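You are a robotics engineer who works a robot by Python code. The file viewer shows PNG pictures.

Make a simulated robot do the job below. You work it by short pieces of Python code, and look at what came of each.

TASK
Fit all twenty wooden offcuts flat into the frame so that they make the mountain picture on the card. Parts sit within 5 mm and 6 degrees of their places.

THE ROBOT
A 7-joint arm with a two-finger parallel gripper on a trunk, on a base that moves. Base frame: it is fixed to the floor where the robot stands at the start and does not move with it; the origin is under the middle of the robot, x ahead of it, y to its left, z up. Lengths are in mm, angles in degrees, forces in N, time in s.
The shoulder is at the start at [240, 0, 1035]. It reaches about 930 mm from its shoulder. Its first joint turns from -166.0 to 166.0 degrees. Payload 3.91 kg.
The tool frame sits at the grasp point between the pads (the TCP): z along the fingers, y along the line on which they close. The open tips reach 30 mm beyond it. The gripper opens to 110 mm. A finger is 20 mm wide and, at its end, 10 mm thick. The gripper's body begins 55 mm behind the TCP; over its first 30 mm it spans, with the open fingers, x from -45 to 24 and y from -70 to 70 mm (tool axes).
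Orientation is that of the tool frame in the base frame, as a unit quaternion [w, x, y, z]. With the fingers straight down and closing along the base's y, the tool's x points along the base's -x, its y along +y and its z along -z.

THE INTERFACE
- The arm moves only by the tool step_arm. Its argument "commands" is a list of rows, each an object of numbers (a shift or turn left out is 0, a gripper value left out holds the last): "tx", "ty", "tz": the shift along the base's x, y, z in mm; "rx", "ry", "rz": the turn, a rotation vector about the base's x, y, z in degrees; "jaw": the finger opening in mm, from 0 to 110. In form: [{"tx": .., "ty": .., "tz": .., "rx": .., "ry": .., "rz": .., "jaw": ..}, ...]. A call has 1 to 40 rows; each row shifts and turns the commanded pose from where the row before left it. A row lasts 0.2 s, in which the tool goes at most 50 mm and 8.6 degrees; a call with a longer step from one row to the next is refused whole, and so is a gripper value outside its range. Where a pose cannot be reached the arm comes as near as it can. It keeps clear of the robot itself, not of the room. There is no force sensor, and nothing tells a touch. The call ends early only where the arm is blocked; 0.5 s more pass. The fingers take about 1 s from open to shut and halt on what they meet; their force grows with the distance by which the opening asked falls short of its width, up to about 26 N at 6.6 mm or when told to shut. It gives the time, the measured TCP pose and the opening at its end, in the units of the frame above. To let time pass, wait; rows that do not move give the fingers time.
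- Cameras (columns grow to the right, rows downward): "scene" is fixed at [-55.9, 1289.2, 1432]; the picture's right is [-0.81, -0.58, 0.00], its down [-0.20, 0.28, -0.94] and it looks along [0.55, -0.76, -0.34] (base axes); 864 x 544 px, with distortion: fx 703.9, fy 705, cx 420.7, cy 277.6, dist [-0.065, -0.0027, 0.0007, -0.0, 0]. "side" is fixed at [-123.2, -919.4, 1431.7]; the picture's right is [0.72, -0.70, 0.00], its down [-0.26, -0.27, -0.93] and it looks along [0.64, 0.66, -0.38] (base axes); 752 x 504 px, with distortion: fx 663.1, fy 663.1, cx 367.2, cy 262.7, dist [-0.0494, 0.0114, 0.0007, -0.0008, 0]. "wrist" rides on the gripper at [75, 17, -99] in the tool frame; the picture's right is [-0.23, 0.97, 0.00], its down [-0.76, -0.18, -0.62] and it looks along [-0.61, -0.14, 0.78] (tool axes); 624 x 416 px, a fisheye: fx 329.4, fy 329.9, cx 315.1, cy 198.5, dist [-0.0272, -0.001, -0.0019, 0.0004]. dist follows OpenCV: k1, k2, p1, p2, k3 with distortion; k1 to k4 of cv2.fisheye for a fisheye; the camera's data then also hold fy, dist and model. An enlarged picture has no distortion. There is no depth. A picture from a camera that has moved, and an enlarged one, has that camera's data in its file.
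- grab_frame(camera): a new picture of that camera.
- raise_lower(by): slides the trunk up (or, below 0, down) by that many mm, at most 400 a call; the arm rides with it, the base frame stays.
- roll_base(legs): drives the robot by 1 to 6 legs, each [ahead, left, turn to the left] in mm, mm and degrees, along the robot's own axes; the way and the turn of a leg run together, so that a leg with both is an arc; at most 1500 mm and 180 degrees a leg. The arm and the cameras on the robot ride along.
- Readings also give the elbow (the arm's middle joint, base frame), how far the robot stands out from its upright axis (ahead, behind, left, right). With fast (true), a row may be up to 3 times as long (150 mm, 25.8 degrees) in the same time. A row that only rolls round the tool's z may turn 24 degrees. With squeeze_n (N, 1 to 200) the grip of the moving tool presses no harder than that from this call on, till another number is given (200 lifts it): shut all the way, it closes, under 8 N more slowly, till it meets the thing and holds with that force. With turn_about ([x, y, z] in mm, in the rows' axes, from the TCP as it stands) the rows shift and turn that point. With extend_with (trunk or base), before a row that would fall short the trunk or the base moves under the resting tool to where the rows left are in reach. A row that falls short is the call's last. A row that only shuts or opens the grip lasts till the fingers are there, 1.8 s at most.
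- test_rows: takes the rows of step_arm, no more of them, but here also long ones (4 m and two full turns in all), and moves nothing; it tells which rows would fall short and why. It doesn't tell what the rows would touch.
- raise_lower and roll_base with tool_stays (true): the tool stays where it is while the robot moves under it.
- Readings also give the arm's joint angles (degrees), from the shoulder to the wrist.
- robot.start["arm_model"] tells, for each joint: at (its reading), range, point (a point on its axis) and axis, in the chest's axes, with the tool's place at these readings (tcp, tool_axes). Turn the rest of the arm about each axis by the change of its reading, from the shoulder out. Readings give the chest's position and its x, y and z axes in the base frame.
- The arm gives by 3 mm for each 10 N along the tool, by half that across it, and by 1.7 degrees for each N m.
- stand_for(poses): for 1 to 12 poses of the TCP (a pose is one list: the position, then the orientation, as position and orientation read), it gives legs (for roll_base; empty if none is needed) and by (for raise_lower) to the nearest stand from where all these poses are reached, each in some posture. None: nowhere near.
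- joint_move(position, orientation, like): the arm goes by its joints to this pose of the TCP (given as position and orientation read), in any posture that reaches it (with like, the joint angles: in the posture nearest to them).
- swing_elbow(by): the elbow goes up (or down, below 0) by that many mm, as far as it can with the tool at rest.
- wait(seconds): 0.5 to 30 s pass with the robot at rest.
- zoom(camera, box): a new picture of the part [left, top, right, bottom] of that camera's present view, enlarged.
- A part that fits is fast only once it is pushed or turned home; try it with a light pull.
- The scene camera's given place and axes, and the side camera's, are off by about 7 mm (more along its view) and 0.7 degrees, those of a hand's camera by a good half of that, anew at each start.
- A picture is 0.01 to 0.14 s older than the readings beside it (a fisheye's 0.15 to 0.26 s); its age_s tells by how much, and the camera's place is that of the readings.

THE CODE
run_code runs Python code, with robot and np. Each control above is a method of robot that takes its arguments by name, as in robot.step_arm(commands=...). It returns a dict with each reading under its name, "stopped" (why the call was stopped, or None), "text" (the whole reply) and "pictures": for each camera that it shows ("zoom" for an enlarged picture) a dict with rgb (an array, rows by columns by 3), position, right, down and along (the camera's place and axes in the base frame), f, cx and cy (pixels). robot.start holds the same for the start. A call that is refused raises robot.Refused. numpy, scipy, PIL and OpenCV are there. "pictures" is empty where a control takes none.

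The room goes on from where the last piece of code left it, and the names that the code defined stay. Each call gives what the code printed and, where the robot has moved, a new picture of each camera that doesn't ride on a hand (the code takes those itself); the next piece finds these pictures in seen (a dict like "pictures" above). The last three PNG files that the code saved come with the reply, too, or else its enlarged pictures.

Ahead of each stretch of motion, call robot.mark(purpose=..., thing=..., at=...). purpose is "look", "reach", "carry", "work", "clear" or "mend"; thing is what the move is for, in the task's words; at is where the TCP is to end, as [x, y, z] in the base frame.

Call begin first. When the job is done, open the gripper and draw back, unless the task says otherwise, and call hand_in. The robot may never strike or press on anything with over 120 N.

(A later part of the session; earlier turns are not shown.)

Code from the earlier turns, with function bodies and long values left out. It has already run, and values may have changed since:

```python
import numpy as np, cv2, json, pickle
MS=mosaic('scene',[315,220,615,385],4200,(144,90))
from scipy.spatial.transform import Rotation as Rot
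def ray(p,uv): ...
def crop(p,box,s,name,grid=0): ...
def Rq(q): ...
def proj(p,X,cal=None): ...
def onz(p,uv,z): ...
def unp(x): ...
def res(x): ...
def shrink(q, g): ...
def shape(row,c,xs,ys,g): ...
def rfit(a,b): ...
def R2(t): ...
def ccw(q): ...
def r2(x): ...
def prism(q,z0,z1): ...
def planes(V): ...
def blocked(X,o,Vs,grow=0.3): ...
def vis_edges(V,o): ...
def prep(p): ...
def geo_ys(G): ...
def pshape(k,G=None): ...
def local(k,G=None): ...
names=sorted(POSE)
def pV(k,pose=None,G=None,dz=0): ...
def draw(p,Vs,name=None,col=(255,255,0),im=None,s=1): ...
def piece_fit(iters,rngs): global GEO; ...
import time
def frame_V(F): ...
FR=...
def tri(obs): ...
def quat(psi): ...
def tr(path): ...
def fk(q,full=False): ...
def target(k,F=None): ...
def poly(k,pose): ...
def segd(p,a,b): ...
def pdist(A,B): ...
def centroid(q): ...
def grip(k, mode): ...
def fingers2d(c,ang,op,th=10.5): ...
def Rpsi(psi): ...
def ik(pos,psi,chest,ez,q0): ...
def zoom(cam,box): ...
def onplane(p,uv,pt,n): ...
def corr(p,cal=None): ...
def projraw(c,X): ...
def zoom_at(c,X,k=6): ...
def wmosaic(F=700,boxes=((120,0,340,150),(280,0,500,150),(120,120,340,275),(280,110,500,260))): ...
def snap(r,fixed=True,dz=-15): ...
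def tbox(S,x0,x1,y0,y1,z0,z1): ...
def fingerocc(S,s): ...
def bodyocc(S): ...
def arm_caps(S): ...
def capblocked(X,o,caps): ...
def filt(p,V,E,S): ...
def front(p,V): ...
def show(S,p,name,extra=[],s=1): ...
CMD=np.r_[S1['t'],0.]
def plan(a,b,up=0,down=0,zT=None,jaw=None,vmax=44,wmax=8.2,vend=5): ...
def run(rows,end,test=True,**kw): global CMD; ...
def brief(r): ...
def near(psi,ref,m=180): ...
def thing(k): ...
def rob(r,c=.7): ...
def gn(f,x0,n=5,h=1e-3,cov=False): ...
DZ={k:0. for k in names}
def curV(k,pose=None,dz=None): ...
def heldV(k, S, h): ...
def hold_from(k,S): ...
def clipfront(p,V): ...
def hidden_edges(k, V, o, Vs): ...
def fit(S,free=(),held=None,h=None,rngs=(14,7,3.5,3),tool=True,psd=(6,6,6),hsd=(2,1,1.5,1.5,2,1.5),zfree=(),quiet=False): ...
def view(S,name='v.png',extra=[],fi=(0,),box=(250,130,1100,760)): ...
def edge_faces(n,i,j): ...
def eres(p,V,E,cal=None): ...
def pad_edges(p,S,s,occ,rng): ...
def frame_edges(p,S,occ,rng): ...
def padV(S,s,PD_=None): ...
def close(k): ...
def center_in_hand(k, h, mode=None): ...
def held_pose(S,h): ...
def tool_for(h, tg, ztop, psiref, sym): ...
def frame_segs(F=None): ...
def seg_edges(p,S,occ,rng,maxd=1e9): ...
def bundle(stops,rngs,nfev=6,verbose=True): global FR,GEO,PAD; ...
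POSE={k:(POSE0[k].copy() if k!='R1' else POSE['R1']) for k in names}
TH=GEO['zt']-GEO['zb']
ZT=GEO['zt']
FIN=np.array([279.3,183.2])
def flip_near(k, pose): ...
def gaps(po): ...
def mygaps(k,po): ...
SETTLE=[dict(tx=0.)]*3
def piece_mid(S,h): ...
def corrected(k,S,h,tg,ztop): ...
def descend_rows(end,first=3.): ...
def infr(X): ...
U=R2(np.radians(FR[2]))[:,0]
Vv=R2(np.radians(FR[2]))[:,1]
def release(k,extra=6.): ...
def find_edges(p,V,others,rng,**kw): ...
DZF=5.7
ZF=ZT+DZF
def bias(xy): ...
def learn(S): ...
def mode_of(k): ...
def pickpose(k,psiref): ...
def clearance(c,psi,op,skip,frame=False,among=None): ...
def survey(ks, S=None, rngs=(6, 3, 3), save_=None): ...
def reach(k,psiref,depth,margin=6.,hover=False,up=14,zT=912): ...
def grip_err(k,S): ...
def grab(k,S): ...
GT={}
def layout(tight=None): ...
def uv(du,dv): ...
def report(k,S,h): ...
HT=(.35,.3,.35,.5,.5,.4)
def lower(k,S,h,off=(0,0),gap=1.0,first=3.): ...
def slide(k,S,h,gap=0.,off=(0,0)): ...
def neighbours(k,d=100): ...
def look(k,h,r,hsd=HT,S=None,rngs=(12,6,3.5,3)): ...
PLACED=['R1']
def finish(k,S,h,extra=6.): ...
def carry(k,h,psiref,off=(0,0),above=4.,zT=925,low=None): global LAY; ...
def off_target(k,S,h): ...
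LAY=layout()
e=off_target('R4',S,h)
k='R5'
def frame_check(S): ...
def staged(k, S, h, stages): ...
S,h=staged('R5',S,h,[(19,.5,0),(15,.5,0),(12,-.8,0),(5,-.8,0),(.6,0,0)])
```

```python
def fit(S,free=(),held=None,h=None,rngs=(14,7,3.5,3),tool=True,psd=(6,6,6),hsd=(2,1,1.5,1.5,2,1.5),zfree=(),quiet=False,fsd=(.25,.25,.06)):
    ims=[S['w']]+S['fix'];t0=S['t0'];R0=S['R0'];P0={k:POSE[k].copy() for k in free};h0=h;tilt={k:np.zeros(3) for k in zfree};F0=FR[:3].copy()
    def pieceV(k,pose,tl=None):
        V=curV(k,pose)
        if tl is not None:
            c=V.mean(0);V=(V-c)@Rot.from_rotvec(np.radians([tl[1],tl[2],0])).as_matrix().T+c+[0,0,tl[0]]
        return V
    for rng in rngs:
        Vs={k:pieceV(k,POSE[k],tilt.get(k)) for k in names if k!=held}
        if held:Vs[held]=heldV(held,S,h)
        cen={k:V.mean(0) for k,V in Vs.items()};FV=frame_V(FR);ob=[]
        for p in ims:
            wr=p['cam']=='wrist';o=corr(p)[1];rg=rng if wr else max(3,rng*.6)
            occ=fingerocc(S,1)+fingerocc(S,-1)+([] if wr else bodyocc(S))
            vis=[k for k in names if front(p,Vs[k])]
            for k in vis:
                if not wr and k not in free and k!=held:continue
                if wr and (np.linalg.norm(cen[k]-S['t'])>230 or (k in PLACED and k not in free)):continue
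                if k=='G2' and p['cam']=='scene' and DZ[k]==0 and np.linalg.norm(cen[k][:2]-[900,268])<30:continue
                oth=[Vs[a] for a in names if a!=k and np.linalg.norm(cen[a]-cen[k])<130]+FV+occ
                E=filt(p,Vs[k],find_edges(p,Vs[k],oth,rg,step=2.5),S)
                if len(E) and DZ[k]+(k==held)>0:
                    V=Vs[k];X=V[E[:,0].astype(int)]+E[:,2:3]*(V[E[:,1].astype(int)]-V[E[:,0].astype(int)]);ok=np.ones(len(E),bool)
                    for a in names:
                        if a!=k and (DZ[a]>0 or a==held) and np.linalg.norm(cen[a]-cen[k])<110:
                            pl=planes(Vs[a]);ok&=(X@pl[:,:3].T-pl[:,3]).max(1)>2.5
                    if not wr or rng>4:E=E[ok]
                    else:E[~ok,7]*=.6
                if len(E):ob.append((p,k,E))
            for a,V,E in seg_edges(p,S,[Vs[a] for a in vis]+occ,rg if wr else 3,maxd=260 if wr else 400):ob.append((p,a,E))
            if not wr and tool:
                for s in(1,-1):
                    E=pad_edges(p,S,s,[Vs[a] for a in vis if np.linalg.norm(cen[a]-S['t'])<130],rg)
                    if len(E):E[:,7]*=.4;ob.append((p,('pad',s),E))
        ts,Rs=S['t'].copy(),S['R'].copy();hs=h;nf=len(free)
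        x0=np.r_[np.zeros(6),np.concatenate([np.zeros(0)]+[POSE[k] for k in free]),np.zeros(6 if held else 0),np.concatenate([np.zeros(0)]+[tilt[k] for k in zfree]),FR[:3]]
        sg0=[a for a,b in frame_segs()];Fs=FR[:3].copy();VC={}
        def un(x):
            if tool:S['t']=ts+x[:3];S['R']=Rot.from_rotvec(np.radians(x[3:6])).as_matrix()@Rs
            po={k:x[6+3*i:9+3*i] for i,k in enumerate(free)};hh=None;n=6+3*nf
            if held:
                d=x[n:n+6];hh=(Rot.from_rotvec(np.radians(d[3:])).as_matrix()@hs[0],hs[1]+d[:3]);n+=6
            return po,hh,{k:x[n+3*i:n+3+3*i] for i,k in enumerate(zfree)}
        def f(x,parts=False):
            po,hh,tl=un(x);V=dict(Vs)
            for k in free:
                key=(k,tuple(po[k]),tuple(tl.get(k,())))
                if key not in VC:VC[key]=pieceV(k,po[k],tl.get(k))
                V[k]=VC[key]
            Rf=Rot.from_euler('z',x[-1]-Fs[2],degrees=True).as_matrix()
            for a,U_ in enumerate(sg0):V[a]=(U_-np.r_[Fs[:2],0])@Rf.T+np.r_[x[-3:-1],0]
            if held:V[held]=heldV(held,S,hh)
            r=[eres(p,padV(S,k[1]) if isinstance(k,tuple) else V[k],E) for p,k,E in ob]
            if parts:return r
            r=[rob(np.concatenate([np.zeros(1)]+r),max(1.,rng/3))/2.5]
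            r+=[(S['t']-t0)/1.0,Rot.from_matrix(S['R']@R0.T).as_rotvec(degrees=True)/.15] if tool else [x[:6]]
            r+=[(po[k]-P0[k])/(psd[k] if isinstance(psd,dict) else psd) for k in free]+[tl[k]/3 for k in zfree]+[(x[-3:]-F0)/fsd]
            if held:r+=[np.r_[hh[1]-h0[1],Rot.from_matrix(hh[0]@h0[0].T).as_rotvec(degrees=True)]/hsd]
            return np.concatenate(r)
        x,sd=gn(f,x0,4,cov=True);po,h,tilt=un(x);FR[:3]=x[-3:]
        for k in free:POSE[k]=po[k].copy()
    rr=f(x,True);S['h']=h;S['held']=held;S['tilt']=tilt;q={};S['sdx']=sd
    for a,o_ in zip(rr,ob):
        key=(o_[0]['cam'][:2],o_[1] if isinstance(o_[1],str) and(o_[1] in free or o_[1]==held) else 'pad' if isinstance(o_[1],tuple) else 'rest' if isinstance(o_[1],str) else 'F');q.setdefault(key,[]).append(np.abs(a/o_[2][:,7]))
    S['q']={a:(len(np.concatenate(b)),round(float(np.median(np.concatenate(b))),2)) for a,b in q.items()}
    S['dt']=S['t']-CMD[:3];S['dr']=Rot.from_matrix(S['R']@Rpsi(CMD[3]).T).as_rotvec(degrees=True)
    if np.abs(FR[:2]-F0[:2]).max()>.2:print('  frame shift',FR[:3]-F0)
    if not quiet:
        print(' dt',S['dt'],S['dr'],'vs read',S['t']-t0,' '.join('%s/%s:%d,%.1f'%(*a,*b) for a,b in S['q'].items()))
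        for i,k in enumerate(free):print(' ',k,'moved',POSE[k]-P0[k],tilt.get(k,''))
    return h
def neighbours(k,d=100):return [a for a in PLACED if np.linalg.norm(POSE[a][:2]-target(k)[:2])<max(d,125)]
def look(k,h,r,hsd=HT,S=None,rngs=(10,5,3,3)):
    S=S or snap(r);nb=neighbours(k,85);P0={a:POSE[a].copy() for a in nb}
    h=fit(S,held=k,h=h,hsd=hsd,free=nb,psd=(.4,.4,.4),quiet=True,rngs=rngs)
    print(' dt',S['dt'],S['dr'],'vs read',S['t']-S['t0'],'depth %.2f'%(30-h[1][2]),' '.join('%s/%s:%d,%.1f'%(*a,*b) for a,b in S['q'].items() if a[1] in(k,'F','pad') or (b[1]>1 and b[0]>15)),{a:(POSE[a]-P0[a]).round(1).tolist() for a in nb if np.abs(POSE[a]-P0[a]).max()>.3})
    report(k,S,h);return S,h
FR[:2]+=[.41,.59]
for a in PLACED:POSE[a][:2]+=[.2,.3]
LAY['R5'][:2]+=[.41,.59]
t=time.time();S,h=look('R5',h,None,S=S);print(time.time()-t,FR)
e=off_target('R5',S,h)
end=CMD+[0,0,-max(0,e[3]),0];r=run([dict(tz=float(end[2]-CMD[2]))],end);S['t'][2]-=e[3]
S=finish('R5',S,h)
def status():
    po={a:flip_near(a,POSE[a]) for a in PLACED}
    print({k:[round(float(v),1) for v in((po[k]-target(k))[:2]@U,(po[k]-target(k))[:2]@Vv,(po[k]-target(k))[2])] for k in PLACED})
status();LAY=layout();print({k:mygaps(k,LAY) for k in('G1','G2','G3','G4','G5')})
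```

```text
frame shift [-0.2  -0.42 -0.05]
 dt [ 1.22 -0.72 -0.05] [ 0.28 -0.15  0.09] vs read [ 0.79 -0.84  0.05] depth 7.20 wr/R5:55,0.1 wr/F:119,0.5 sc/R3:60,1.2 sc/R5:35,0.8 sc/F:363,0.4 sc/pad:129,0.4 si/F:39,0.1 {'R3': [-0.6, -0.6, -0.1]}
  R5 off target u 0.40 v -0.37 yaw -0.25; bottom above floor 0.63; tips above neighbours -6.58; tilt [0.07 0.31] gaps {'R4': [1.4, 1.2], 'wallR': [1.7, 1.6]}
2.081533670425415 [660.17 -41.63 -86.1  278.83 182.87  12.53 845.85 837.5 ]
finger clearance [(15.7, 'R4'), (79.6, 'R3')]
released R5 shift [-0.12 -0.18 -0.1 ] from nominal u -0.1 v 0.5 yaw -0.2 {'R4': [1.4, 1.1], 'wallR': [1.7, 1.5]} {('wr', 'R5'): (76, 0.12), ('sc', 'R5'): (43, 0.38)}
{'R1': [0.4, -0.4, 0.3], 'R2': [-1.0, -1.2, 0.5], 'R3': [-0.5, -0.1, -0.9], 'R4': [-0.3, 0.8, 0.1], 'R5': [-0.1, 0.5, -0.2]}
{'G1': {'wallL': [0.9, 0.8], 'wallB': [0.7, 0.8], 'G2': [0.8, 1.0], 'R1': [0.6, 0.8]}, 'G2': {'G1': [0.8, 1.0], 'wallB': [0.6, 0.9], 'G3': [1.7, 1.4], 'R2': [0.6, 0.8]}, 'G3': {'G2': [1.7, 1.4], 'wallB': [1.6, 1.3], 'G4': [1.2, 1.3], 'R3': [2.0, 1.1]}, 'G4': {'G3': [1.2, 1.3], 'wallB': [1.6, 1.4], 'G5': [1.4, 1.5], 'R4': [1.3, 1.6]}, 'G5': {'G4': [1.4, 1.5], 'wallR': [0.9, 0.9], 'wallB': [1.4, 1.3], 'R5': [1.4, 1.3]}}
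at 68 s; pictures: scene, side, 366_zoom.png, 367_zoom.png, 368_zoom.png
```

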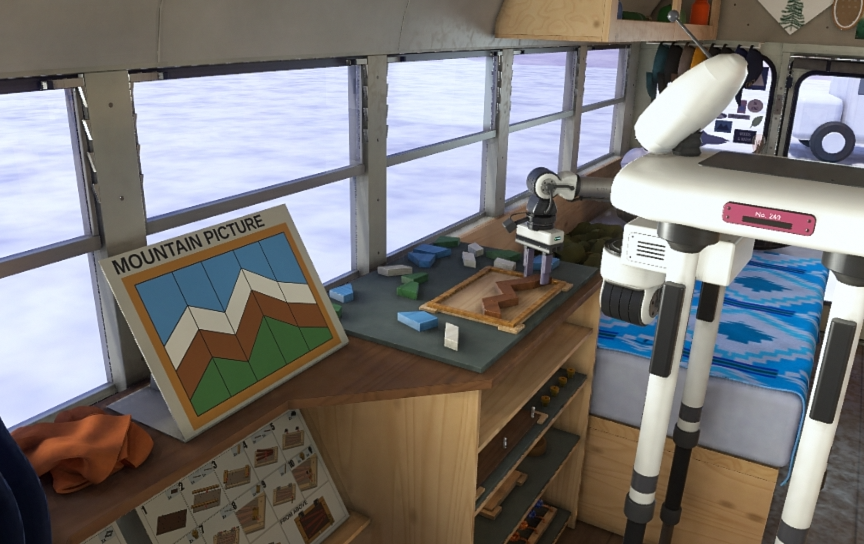

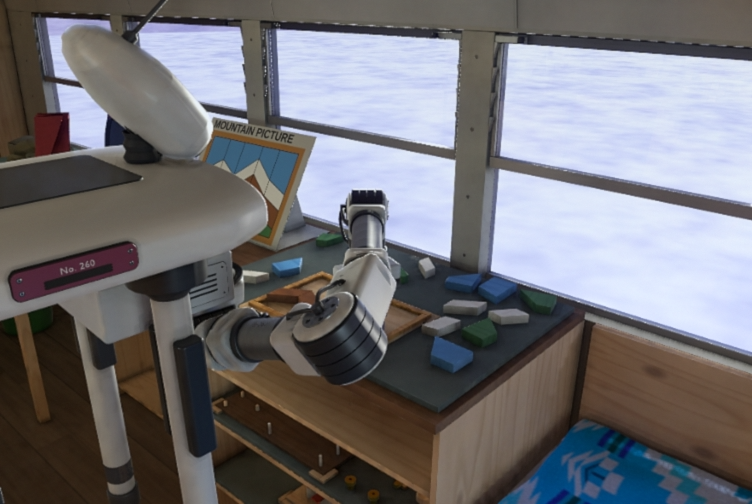

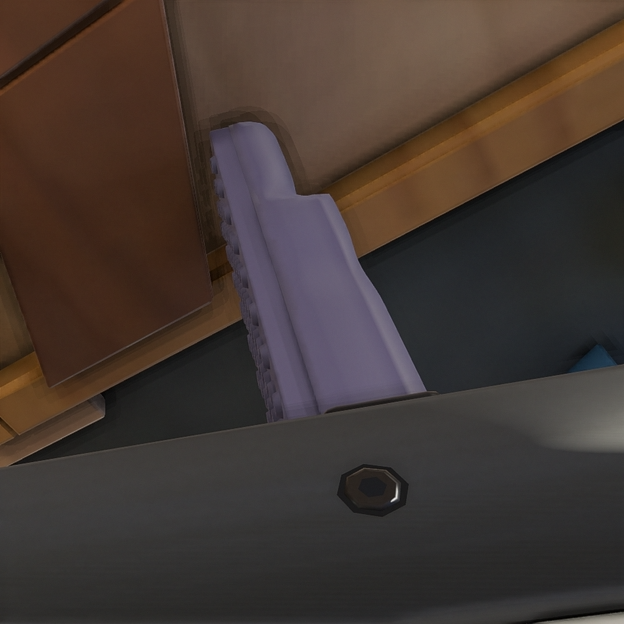

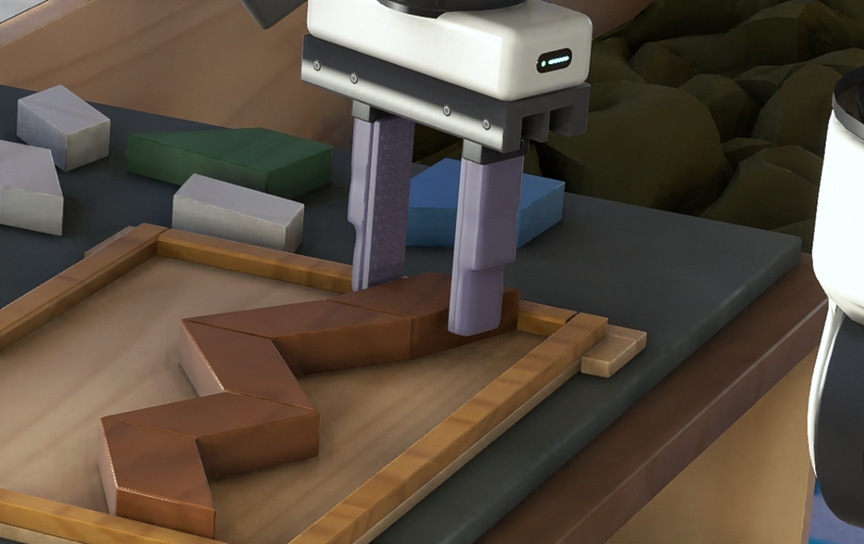

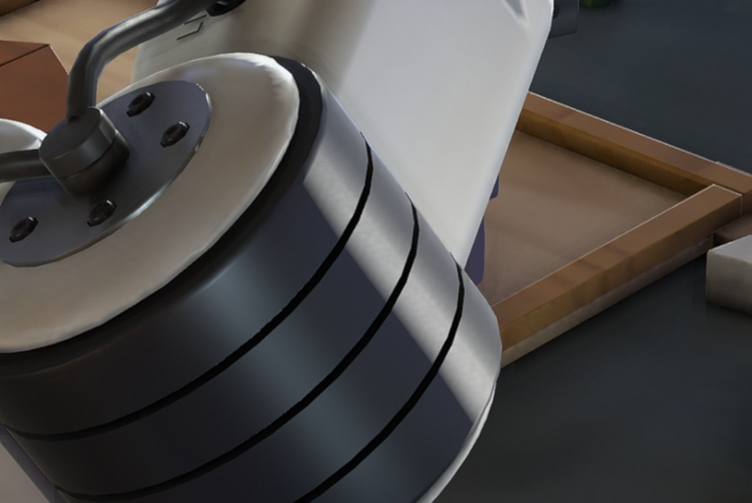

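```python
POSE['R3']+=[.6,.6,.4]
def seen_by_wrist(S,ks,n=22):
    p=S['w'];out=[]
    for a in ks:
        V=curV(a)
        if not front(p,V):continue
        occ=fingerocc(S,1)+fingerocc(S,-1)+[curV(b) for b in PLACED if b!=a]+S.get('occ',[])
        E=filt(p,V,find_edges(p,V,occ,4),S)
        if (E[:,7]>.3).sum()>=n:out.append(a)
    return out
def look(k,h,r,hsd=HT,S=None,rngs=(12,6,3.5,3)):
    S=S or snap(r);S['occ']=[heldV(k,S,h)];nb=seen_by_wrist(S,neighbours(k));P0={a:POSE[a].copy() for a in nb}
    h=fit(S,held=k,h=h,hsd=hsd,free=nb,psd=(.4,.4,.4),quiet=True,rngs=rngs)
    print(' dt',S['dt'],S['dr'],'vs read',S['t']-S['t0'],'depth %.2f'%(30-h[1][2]),' '.join('%s/%s:%d,%.1f'%(*a,*b) for a,b in S['q'].items() if a[1] in(k,'F','pad') or (b[1]>1 and b[0]>15)),nb,{a:(POSE[a]-P0[a]).round(1).tolist() for a in nb if np.abs(POSE[a]-P0[a]).max()>.3})
    report(k,S,h);return S,h
def finish(k,S,h,extra=6.):
    m,th=piece_mid(S,h);POSE[k]=np.r_[m[:2],th]
    w=grip(k,mode_of(k))[2];low=S['t'][2]-30<ZF-.5
    if low:
        cl=clearance(S['t'][:2],CMD[3],w+extra,k,among=PLACED) if PLACED else [];print('finger clearance',cl);assert not cl or cl[0][0]>.5
    robot.mark(purpose='clear',thing=thing(k),at=CMD[:3].tolist())
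    r=robot.step_arm(commands=[dict(jaw=float(w+extra)),dict(tx=0.)])
    if r['stopped']:raise Exception(r['text'])
    DZ[k]=DZF;PLACED.append(k);S=snap(r);p0=POSE[k].copy();nb=sorted(set(seen_by_wrist(S,neighbours(k))+[k]))
    fit(S,free=nb,psd={a:np.array((1.5,1.5,1.5) if a==k else(.4,.4,.4)) for a in nb},quiet=True,rngs=(12,6,3.5,3))
    po={a:flip_near(a,POSE[a]) for a in PLACED};d=po[k]-target(k)
    print('released',k,'shift',POSE[k]-p0,'from nominal u %.1f v %.1f yaw %.1f'%(d[:2]@U,d[:2]@Vv,d[2]),mygaps(k,po),{a:b for a,b in S['q'].items() if a[1]==k})
    return S
def room(k,pose):
    q=poly(k,pose);f=(q-FR[:2])@R2(np.radians(FR[2]))
    return min([(FIN/2-np.abs(f)).min()]+[pdist(q,poly(a,POSE[a])) for a in PLACED if np.linalg.norm(POSE[a][:2]-pose[:2])<120])
def entry(k,want=3.7):
    L=layout()[k];best=None
    for rad in np.arange(0,16.1,1):
        for an in np.radians(np.arange(0,360,10)):
            o=rad*np.array([np.cos(an),np.sin(an)]);c=room(k,L+np.r_[uv(*o),0])
            if best is None or c>best[0]:best=(c,o)
            if rad==0:break
        if best[0]>=want:break
    print('entry',k,best);return best
def slide2(k,S,h,gap,off=(0,0)):
    # sideways first, then down
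    tg=LAY[k].copy();tg[:2]+=uv(*off)
    end=corrected(k,S,h,tg,ZF+gap);d=end-CMD;print('slide by',d)
    rows=[dict(tx=float(d[0]*a),ty=float(d[1]*a),tz=float(d[2]*b),rz=float(d[3]*a)) for a,b in((.6,0),(.4,.15),(0,.85))]
    r=run(rows+SETTLE,end);return look(k,h,r)
def depth(h):return 30-h[1][2]
def fix_depth(k,S,want,tol=.9):
    ex,ey,dep,ea=grip_err(k,S)
    if abs(dep-want)>tol:
        end=CMD+[0,0,dep-want,0];r=run([dict(tz=float(dep-want))]+SETTLE,end);S=snap(r);fit(S,free=[k]);
    return S
k='W1';S=reach(k,-54,4.8);S=fix_depth(k,S,4.8,1.1);Sg,h=grab(k,S)
c,o=entry(k);S,h=carry(k,h,-55,off=o,low=depth(h)+2.5);view(S)
```

```text
reach W1 finger clearance [(35.3, 'W2'), (38.6, 'W5')] rows 12
t 70.8 cmd [ 846.52 -209.17  875.28  -53.77] read-cmd [1.98 0.57 0.32] [ 0.15  0.05 -0.23] op 39.9 j [67.0, 105.0, -77.8, 94.0, -73.8, 100.6, -95.9] elbow [529.2, -355.1, 1005.8] chest z 902.8
 dt [ 2.99  0.22 -0.65] [ 0.15  0.04 -0.1 ] vs read [ 0.89 -0.12 -0.34] wr/rest:260,0.5 wr/W1:120,0.6 wr/F:25,0.7 sc/W1:134,0.2 sc/F:224,0.4 sc/pad:10,1.5 si/W1:25,0.1
  W1 moved [ 0.01 -0.08  0.08] 
grip error x 0.8 y -1.5 depth 4.9 yaw 0.2
closed 27.3 expected 28.2 in hand [ 0.75  0.09 25.39] depth 4.61 (69, 0.26)
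entry W1 (np.float64(3.7464250194027615), array([3. , 5.2]))
target gaps {'R1': [1.0, 0.9], 'wallL': [1.0, 0.8], 'W2': [1.0, 0.8], 'B1': [1.9, 1.6]} from nominal [-1.04  0.59  0.26]
carry rows 14
t 75.5 cmd [663.94  66.08 888.1  -54.26] read-cmd [0.66 0.62 0.  ] [0.21 0.15 0.26] op 27.3 j [50.9, 111.7, -66.3, 128.6, -58.3, 93.3, -42.7] elbow [591.9, -287.6, 1053.4] chest z 905.2
  frame shift [-0.05 -0.4   0.02]
 dt [ 0.56  0.22 -0.65] [0.31 0.05 0.35] vs read [ 0.11  0.01 -0.8 ] depth 4.71 wr/W1:48,0.7 wr/F:244,0.7 sc/R1:62,1.3 sc/W1:52,1.0 sc/F:458,0.4 sc/pad:8,1.9 ['R1'] {}
  W1 off target u 1.56 v 5.28 yaw 0.34; bottom above floor 6.97; tips above neighbours 2.26; tilt [ 0.09 -0.24] gaps {'R1': [4.6, 5.0], 'wallL': [2.3, 2.0]}
at 76 s; pictures: scene, side, v.png
```

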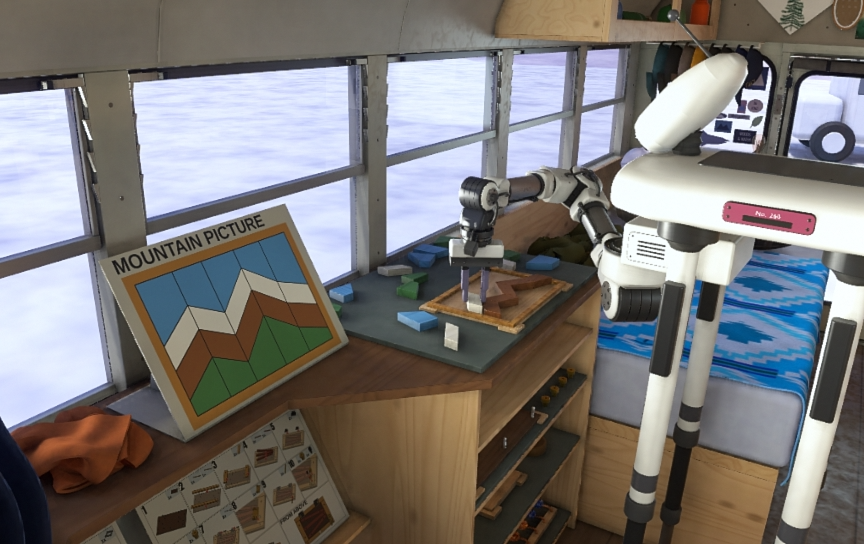

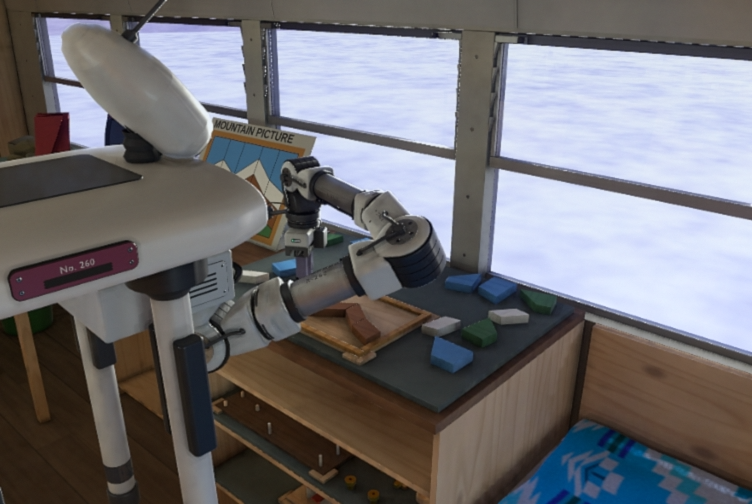

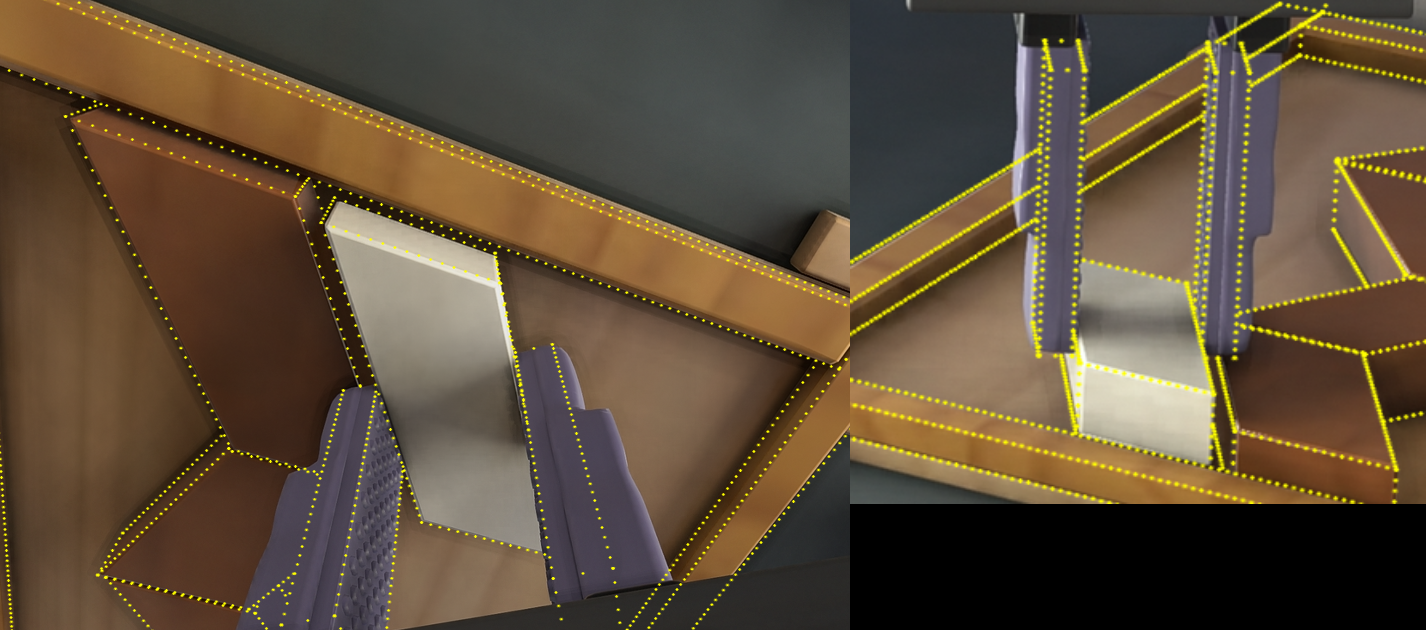

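```python
def clean_layout():
    global LAY
    LAY=layout();return LAY
clean_layout()
S,h=slide2('W1',S,h,depth(h)+.7);e=off_target('W1',S,h);print(e);assert np.abs(e[:3]).max()<1.2
S=finish('W1',S,h);view(S)
```

```text
slide by [-5.44  0.79 -1.56 -0.34]
  frame shift [ 0.12 -0.3   0.01]
 dt [ 1.22 -0.67 -0.86] [0.24 0.05 0.17] vs read [ 0.47 -0.07  0.51] depth 4.83 wr/W1:48,0.5 wr/F:253,0.6 sc/R1:45,1.3 sc/W1:46,0.9 sc/F:453,0.4 sc/pad:7,1.6 ['R1'] {}
  W1 off target u 0.84 v 0.58 yaw -0.19; bottom above floor 5.31; tips above neighbours 0.48; tilt [ 0.15 -0.27] gaps {'R1': [1.2, 1.0], 'wallL': [1.4, 1.3]}
[ 0.84  0.58 -0.19  5.31]
released W1 shift [-0.06 -0.55  0.81] from nominal u 0.3 v -0.6 yaw 0.9 {'R1': [0.3, 1.1], 'wallL': [2.3, 1.8]} {('wr', 'W1'): (72, 1.12), ('sc', 'W1'): (51, 1.21)}
at 78 s; pictures: scene, side, v.png
```

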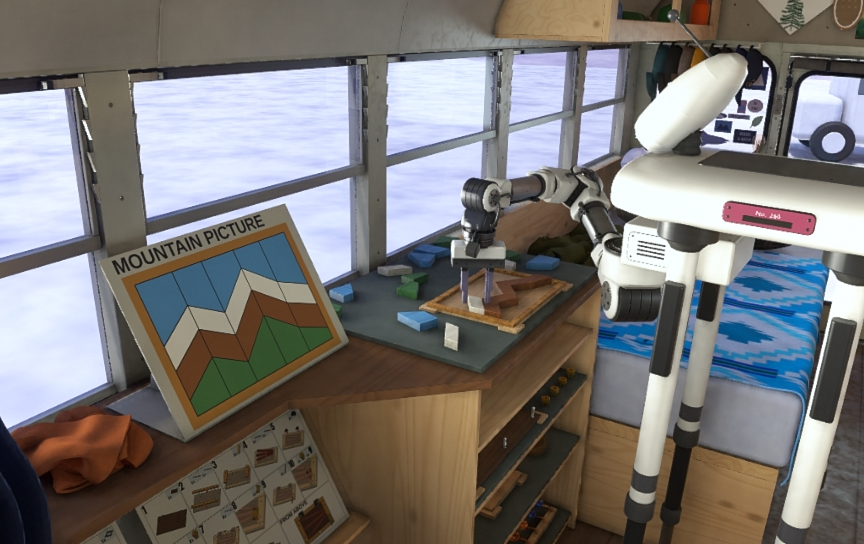

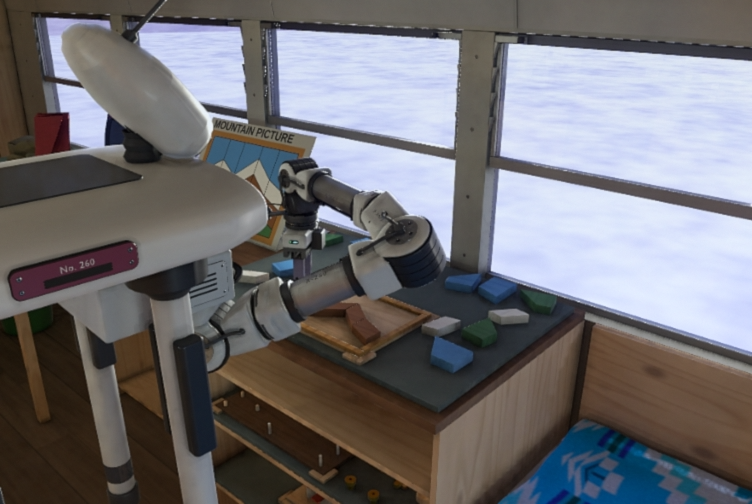

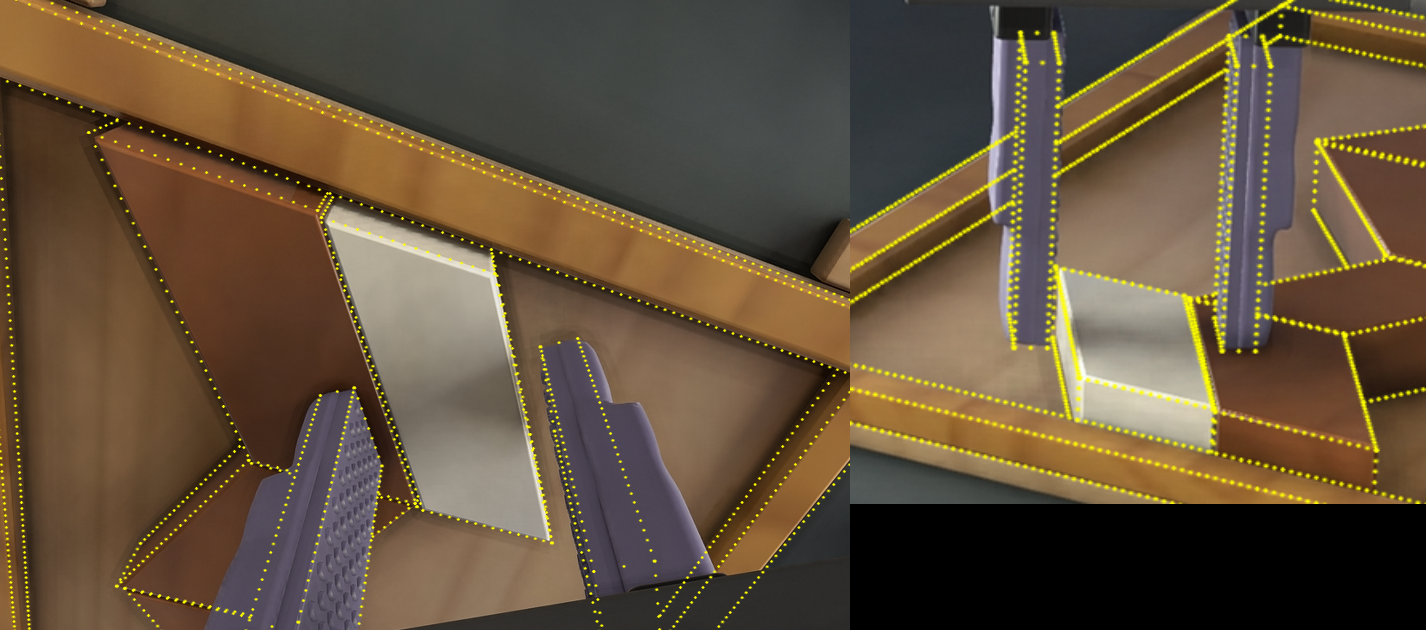

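```python
keep={a:POSE[a].copy() for a in PLACED};Fk=FR.copy()
for dz in(5.0,5.3,5.6,5.9,6.2):
    for a in PLACED:POSE[a]=keep[a].copy();DZ[a]=dz
    FR=Fk.copy()
    fit(S,free=['R1','W1'],psd=(1.5,1.5,1.5),quiet=True,rngs=(10,6,3.5,3))
    print(dz,S['dt'],{a[0]+a[1]:b for a,b in S['q'].items()},infr(curV('R1'))[1:3,0],infr(curV('W1'))[:4,0],FR[:3]-Fk[:3])
for a in PLACED:POSE[a]=keep[a].copy();DZ[a]=DZF
FR=Fk.copy()
za=zoom('wrist',[180,0,380,130]);za['stop']=S;draw(za,[curV('R1'),curV('W1')]+[V for V,e in frame_segs() if front(za,V)],'a2.png',s=2)
```

```text
5.0 [ 1.34 -0.84 -0.89] {'wrrest': (9, 0.89), 'wrR1': (54, 0.32), 'wrW1': (66, 0.78), 'wrF': (250, 0.56), 'scR1': (44, 0.96), 'scW1': (52, 1.78), 'scF': (455, 0.33), 'scpad': (9, 1.24)} [-137.29 -137.24] [ -80.77 -137.08 -136.07  -79.76] [ 0.01 -0.05  0.  ]
5.3 [ 1.35 -0.84 -0.89] {'wrrest': (9, 0.9), 'wrR1': (53, 0.41), 'wrW1': (65, 0.8), 'wrF': (250, 0.56), 'scR1': (44, 1.01), 'scW1': (51, 1.68), 'scF': (455, 0.33), 'scpad': (10, 1.23)} [-137.55 -137.51] [ -80.97 -137.28 -136.27  -79.96] [ 0.02 -0.05  0.  ]
5.6 [ 1.35 -0.82 -0.87] {'wrrest': (8, 4.24), 'wrR1': (55, 0.41), 'wrW1': (65, 0.91), 'wrF': (250, 0.59), 'scR1': (44, 1.01), 'scW1': (51, 1.55), 'scF': (455, 0.32), 'scpad': (8, 1.35)} [-137.79 -137.75] [ -81.19 -137.4  -136.3   -80.09] [ 0.02 -0.03  0.  ]
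5.9 [ 1.32 -0.84 -0.87] {'wrrest': (8, 4.11), 'wrR1': (54, 0.63), 'wrW1': (64, 0.94), 'wrF': (250, 0.58), 'scR1': (44, 1.28), 'scW1': (50, 1.61), 'scF': (454, 0.33), 'scpad': (4, 1.31)} [-138.1  -138.03] [ -81.4  -137.55 -136.41  -80.25] [ 0.01 -0.04  0.01]
6.2 [ 1.3  -0.83 -0.88] {'wrrest': (8, 4.18), 'wrR1': (53, 0.35), 'wrW1': (63, 1.18), 'wrF': (250, 0.58), 'scR1': (44, 1.44), 'scW1': (50, 1.38), 'scF': (454, 0.32), 'scpad': (5, 1.18)} [-138.01 -137.94] [ -81.63 -137.87 -136.8   -80.56] [ 0.01 -0.03  0.01]
at 78 s; pictures: a2.png
```

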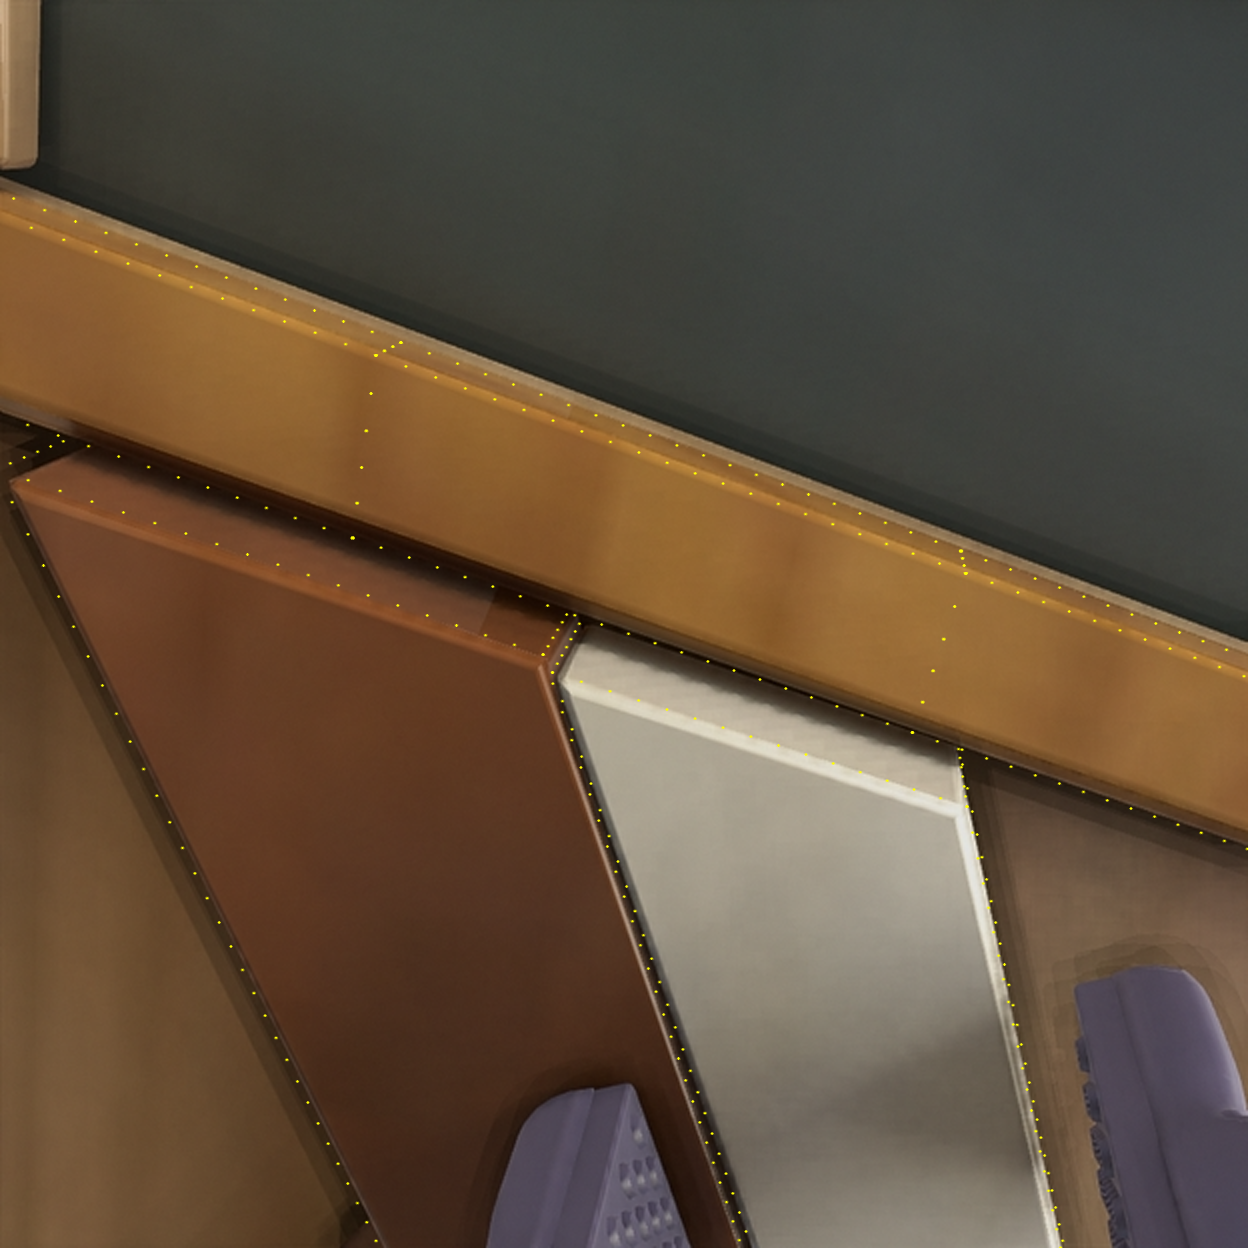

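```python
DZF=5.5;ZF=ZT+DZF;FR[7]=ZF-TH
for a in PLACED:DZ[a]=DZF
POSE['W1'][2]-=.5
def do_white(k,pp,pl,home=(0,0),S=None):
    if S is None:S=reach(k,pp,4.8)
    S=fix_depth(k,S,4.8,1.1);Sg,h=grab(k,S)
    c,o=entry(k,4.);assert c>3
    S,h=carry(k,h,pl,off=o,low=depth(h)+2.5);view(S,'v0.png')
    e=off_target(k,S,h);assert e[3]<depth(h)+4.5
    clean_layout()
    S,h=slide2(k,S,h,depth(h)+.7,off=home);e=off_target(k,S,h);print(e)
    G_.update(S=S,h=h);assert np.abs(e[:3]).max()<1.3
    S=finish(k,S,h);view(S);return S
G_={}
S=do_white('W2',-35,-115,home=(-.3,0))
```

```text
reach W2 finger clearance [(33.3, 'G4'), (40.6, 'B5')] rows 15
t 81.6 cmd [ 875.56 -292.07  875.32  -34.94] read-cmd [ 0.84 -1.33  1.08] [-0.07  0.14 -0.33] op 41.5 j [66.4, 104.2, -80.2, 79.7, -77.4, 102.1, -129.0] elbow [532.8, -355.6, 999.3] chest z 904.8
 dt [ 2.54 -1.74  0.33] [-0.    0.34 -0.25] vs read [ 0.9  -0.64  0.02] wr/rest:140,0.6 wr/W2:105,0.3 sc/W2:101,0.2 sc/F:176,0.2 sc/pad:157,0.5 si/W2:91,0.3 si/pad:96,0.3
  W2 moved [-0.    0.09 -0.03] 
grip error x 1.5 y 1.5 depth 3.8 yaw 0.2
closed 28.1 expected 29.0 in hand [ 1.58 -0.04 26.28] depth 3.72 (75, 0.26)
entry W2 (np.float64(4.08570242914773), array([ 3.76, 10.34]))
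target gaps {'R2': [1.7, 0.9], 'W1': [0.9, 0.6], 'W3': [0.8, 0.7], 'B2': [1.9, 1.9]} from nominal [-1.88  0.01 -0.28]
carry rows 17
t 87.3 cmd [ 675.07    9.4   887.89 -115.53] read-cmd [0.93 0.5  0.61] [-0.06  0.1   0.05] op 28.0 j [61.4, 111.9, -65.7, 129.1, -57.8, 93.6, 9.0] elbow [547.0, -324.4, 1055.0] chest z 904.8
  frame shift [-0.12  0.28  0.01]
 dt [ 1.2  -0.39  0.72] [0.14 0.01 0.08] vs read [ 0.6  -1.11  0.19] depth 3.54 wr/W2:49,0.2 wr/F:194,0.4 sc/W2:52,0.7 sc/F:501,0.3 sc/pad:93,0.4 ['R1', 'W1'] {'R1': [-0.1, -0.6, 0.0], 'W1': [-0.2, -0.5, 0.1]}
  W2 off target u 3.44 v 11.01 yaw -0.04; bottom above floor 7.15; tips above neighbours 3.61; tilt [0.18 0.16] gaps {'R2': [13.0, 12.2], 'W1': [4.1, 3.6]}
slide by [-11.49   2.6   -2.91   0.03]
 dt [ 2.27 -1.21  0.65] [0.22 0.07 0.14] vs read [ 0.28 -1.06  0.09] depth 3.47 wr/W2:41,0.1 wr/F:170,0.4 sc/W1:39,2.5 sc/W2:39,0.5 sc/F:524,0.3 sc/pad:93,0.4 ['R1', 'W1'] {}
  W2 off target u 0.55 v 0.96 yaw 0.05; bottom above floor 4.10; tips above neighbours 0.62; tilt [0.35 0.06] gaps {'R2': [2.7, 2.0], 'W1': [1.6, 1.0]}
[0.55 0.96 0.05 4.1 ]
released W2 shift [ 0.02 -0.24  0.07] from nominal u 1.2 v -1.2 yaw -0.2 {'R2': [2.8, 2.1], 'W1': [1.7, 1.2]} {('wr', 'W2'): (69, 0.93), ('sc', 'W2'): (26, 0.32)}
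at 90 s; pictures: scene, side, v0.png, v.png
```

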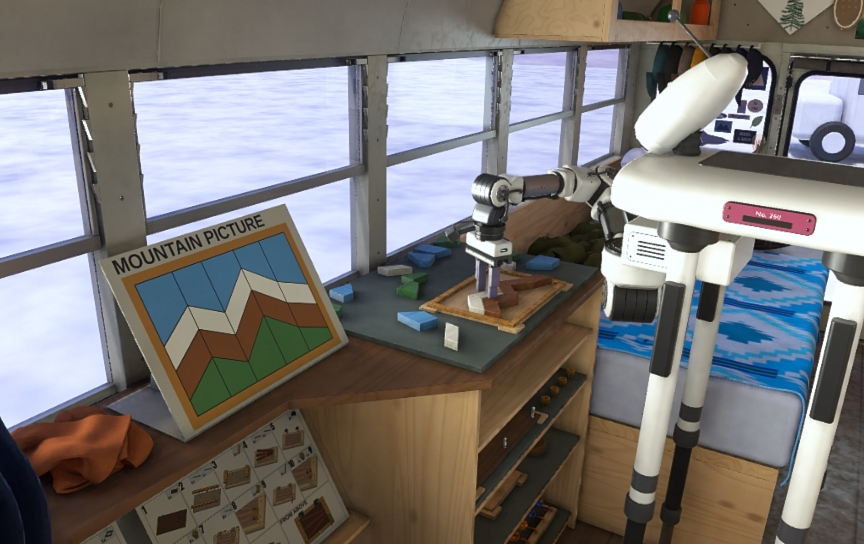

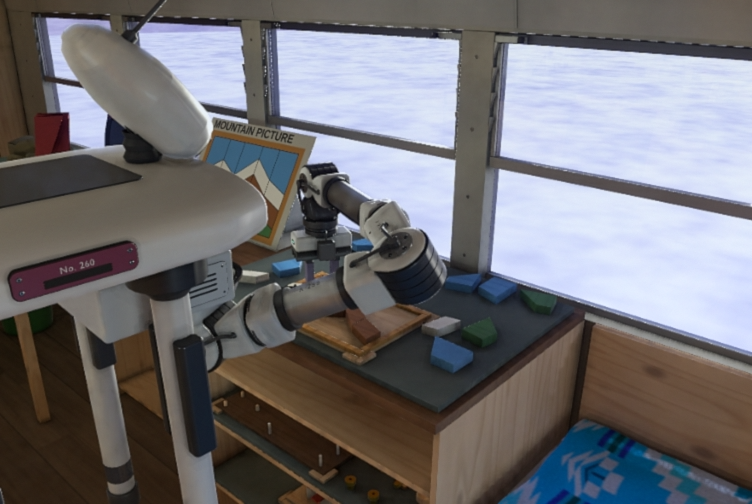

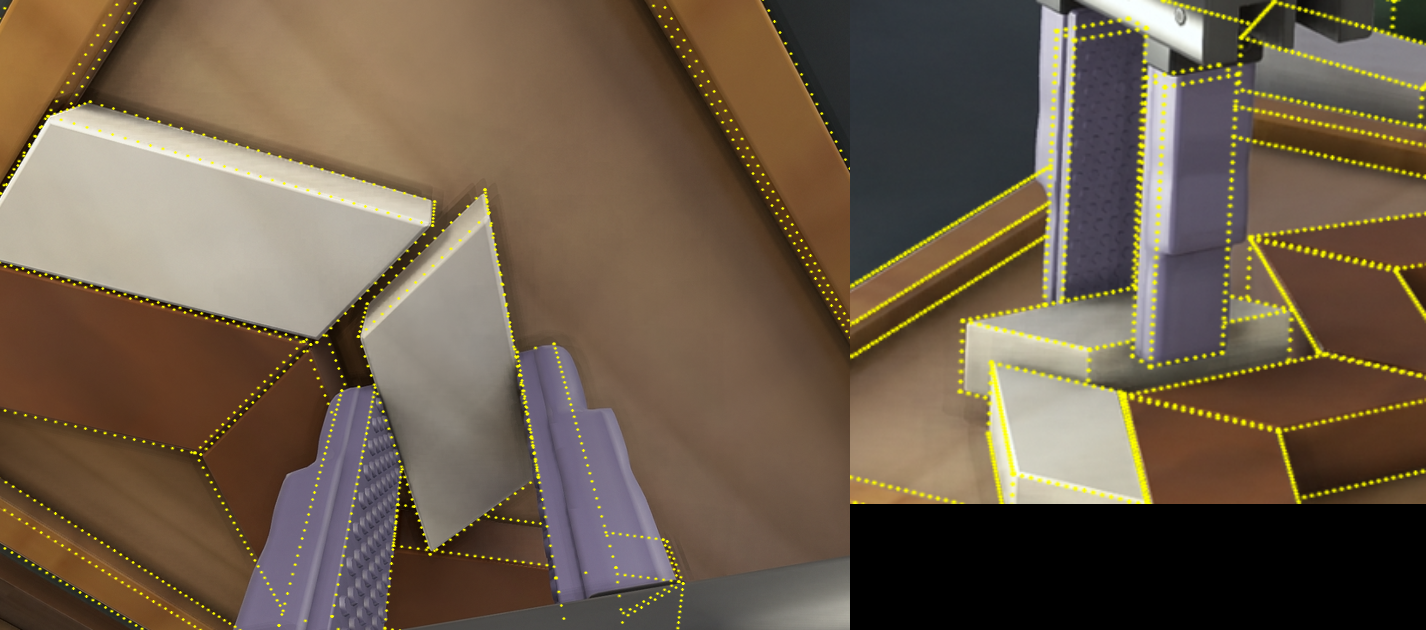

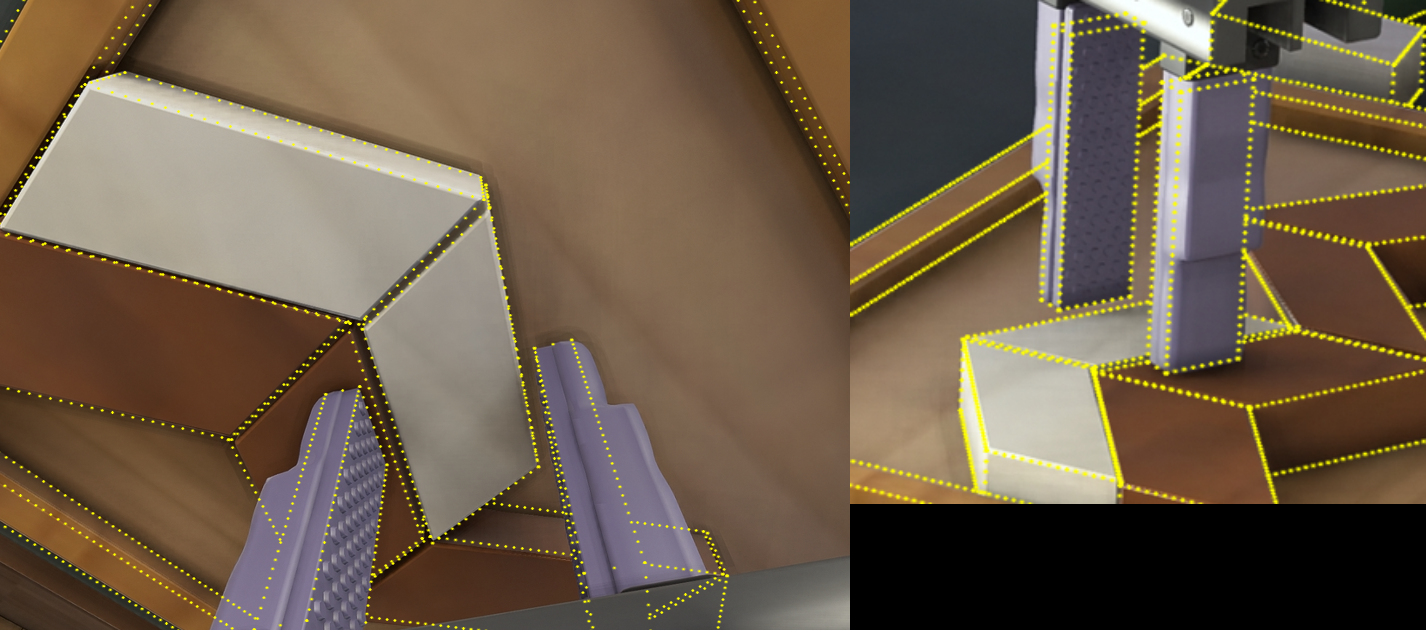

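```python
SOFT=[]
_layout=layout
def layout():
    global PLACED
    keep=PLACED;PLACED=[a for a in keep if a not in SOFT]
    try:return _layout()
    finally:PLACED=keep
def slide2(k,S,h,gap,off=(0,0),over=.6):
    tg=LAY[k].copy();tg[:2]+=uv(*off)
    end=corrected(k,S,h,tg,ZF+gap);d=end-CMD;n=np.linalg.norm(d[:2])
    if n>2.5:end[:2]+=d[:2]/n*over;d=end-CMD
    print('slide by',d)
    rows=[dict(tx=float(d[0]*a),ty=float(d[1]*a),tz=float(d[2]*b),rz=float(d[3]*a)) for a,b in((.6,0),(.4,.15),(0,.85))]
    r=run(rows+SETTLE,end);return look(k,h,r)
def entry(k,want=3.7):
    L=layout()[k];best=None
    for rad in np.arange(0,18.1,1):
        for an in np.radians(np.arange(0,360,10)):
            o=rad*np.array([np.cos(an),np.sin(an)]);c=room(k,L+np.r_[uv(*o),0])
            if best is None or c>best[0]:best=(c,o)
            if rad==0:break
        if best[0]>=want:break
    print('entry',k,best);return best
GT[('W4','W5')]=1.9;GT[('W5','wallR')]=1.9
SOFT=['W2'];clean_layout();print({k:(LAY[k]-target(k)).round(1) for k in('W2','W3','W4','W5')},mygaps('W5',LAY),mygaps('W3',LAY))
S=do_white('W3',-59,-48,home=(-.4,0))
```

```text
{'W2': array([-1.9, -0.4, -0.4]), 'W3': array([ 0.5,  0.3, -0.3]), 'W4': array([ 0.3,  0.9, -0.4]), 'W5': array([-0.1,  0.3, -0.4])} {'R5': [0.7, 0.6], 'W4': [1.8, 1.8], 'wallR': [2.0, 1.7], 'B5': [1.3, 1.7]} {'R3': [0.2, 0.5], 'W2': [0.4, 0.5], 'W4': [0.5, 0.4], 'B3': [1.1, 1.1]}
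reach W3 finger clearance [(41.3, 'B2'), (101.4, 'R1')] rows 12
t 94.2 cmd [621.09 218.36 875.15 -58.53] read-cmd [ 2.51  0.44 -0.75] [-0.16 -0.04 -0.04] op 38.5 j [20.0, 109.9, -71.8, 121.1, -63.6, 94.6, -16.1] elbow [686.1, -135.2, 1037.2] chest z 904.4
 dt [ 1.21 -1.25 -0.11] [-0.16  0.01  0.03] vs read [-1.03 -1.11  0.53] wr/rest:48,0.4 wr/W3:129,0.1 sc/W3:143,0.3 sc/F:151,0.2 sc/pad:8,1.6 si/W3:2,2.0 si/pad:32,0.1
  W3 moved [ 0.09 -0.05 -0.06] 
grip error x 0.9 y -0.1 depth 4.5 yaw -0.0
closed 25.3 expected 25.8 in hand [ 0.92 -0.05 25.46] depth 4.54 (73, 0.08)
entry W3 (np.float64(4.264749388915722), array([5.5 , 9.53]))
target gaps {'R3': [0.2, 0.6], 'W2': [0.4, 0.4], 'W4': [0.5, 0.3], 'B3': [1.1, 1.1]} from nominal [ 0.56  0.22 -0.26]
carry rows 13
t 98.8 cmd [691.69 -45.59 887.74 -47.74] read-cmd [-2.49  1.89  1.36] [ 0.1  -0.05 -0.16] op 25.4 j [67.9, 106.7, -64.7, 128.1, -61.1, 98.2, -65.9] elbow [518.0, -353.7, 1025.4] chest z 906.3
 dt [-1.05  0.77  0.22] [ 0.19 -0.01 -0.15] vs read [ 1.18 -0.88 -0.8 ] depth 4.58 wr/W3:51,0.1 wr/F:64,0.6 sc/W3:51,0.2 sc/F:518,0.2 sc/pad:92,0.6 ['W2'] {}
  W3 off target u 3.89 v 7.99 yaw -0.25; bottom above floor 7.55; tips above neighbours 2.97; tilt [ 0.08 -0.48] gaps {'R3': [4.3, 4.3], 'W2': [3.2, 3.0]}
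slide by [-8.77  3.93 -2.27  0.24]
 dt [-0.25 -0.    0.09] [ 0.11 -0.04  0.1 ] vs read [ 1.16 -1.06 -0.31] depth 4.54 wr/W3:51,0.1 wr/F:83,0.5 sc/R2:20,2.2 sc/W3:48,0.4 sc/F:532,0.2 sc/pad:136,0.8 ['R2', 'W2'] {'R2': [0.5, -0.3, -0.2], 'W2': [-0.2, 0.4, -0.0]}
  W3 off target u 0.24 v 0.28 yaw 0.23; bottom above floor 5.11; tips above neighbours 0.57; tilt [ 0.05 -0.51] gaps {'R3': [0.1, 0.7], 'W2': [0.1, 0.1]}
[0.24 0.28 0.23 5.11]
released W3 shift [ 0.11 -1.46 -0.09] from nominal u 1.4 v 0.8 yaw -0.1 {'R3': [-0.8, -0.2], 'W2': [1.6, 1.7]} {('wr', 'W3'): (56, 0.89), ('sc', 'W3'): (22, 0.28)}
at 101 s; pictures: scene, side, v0.png, v.png
```

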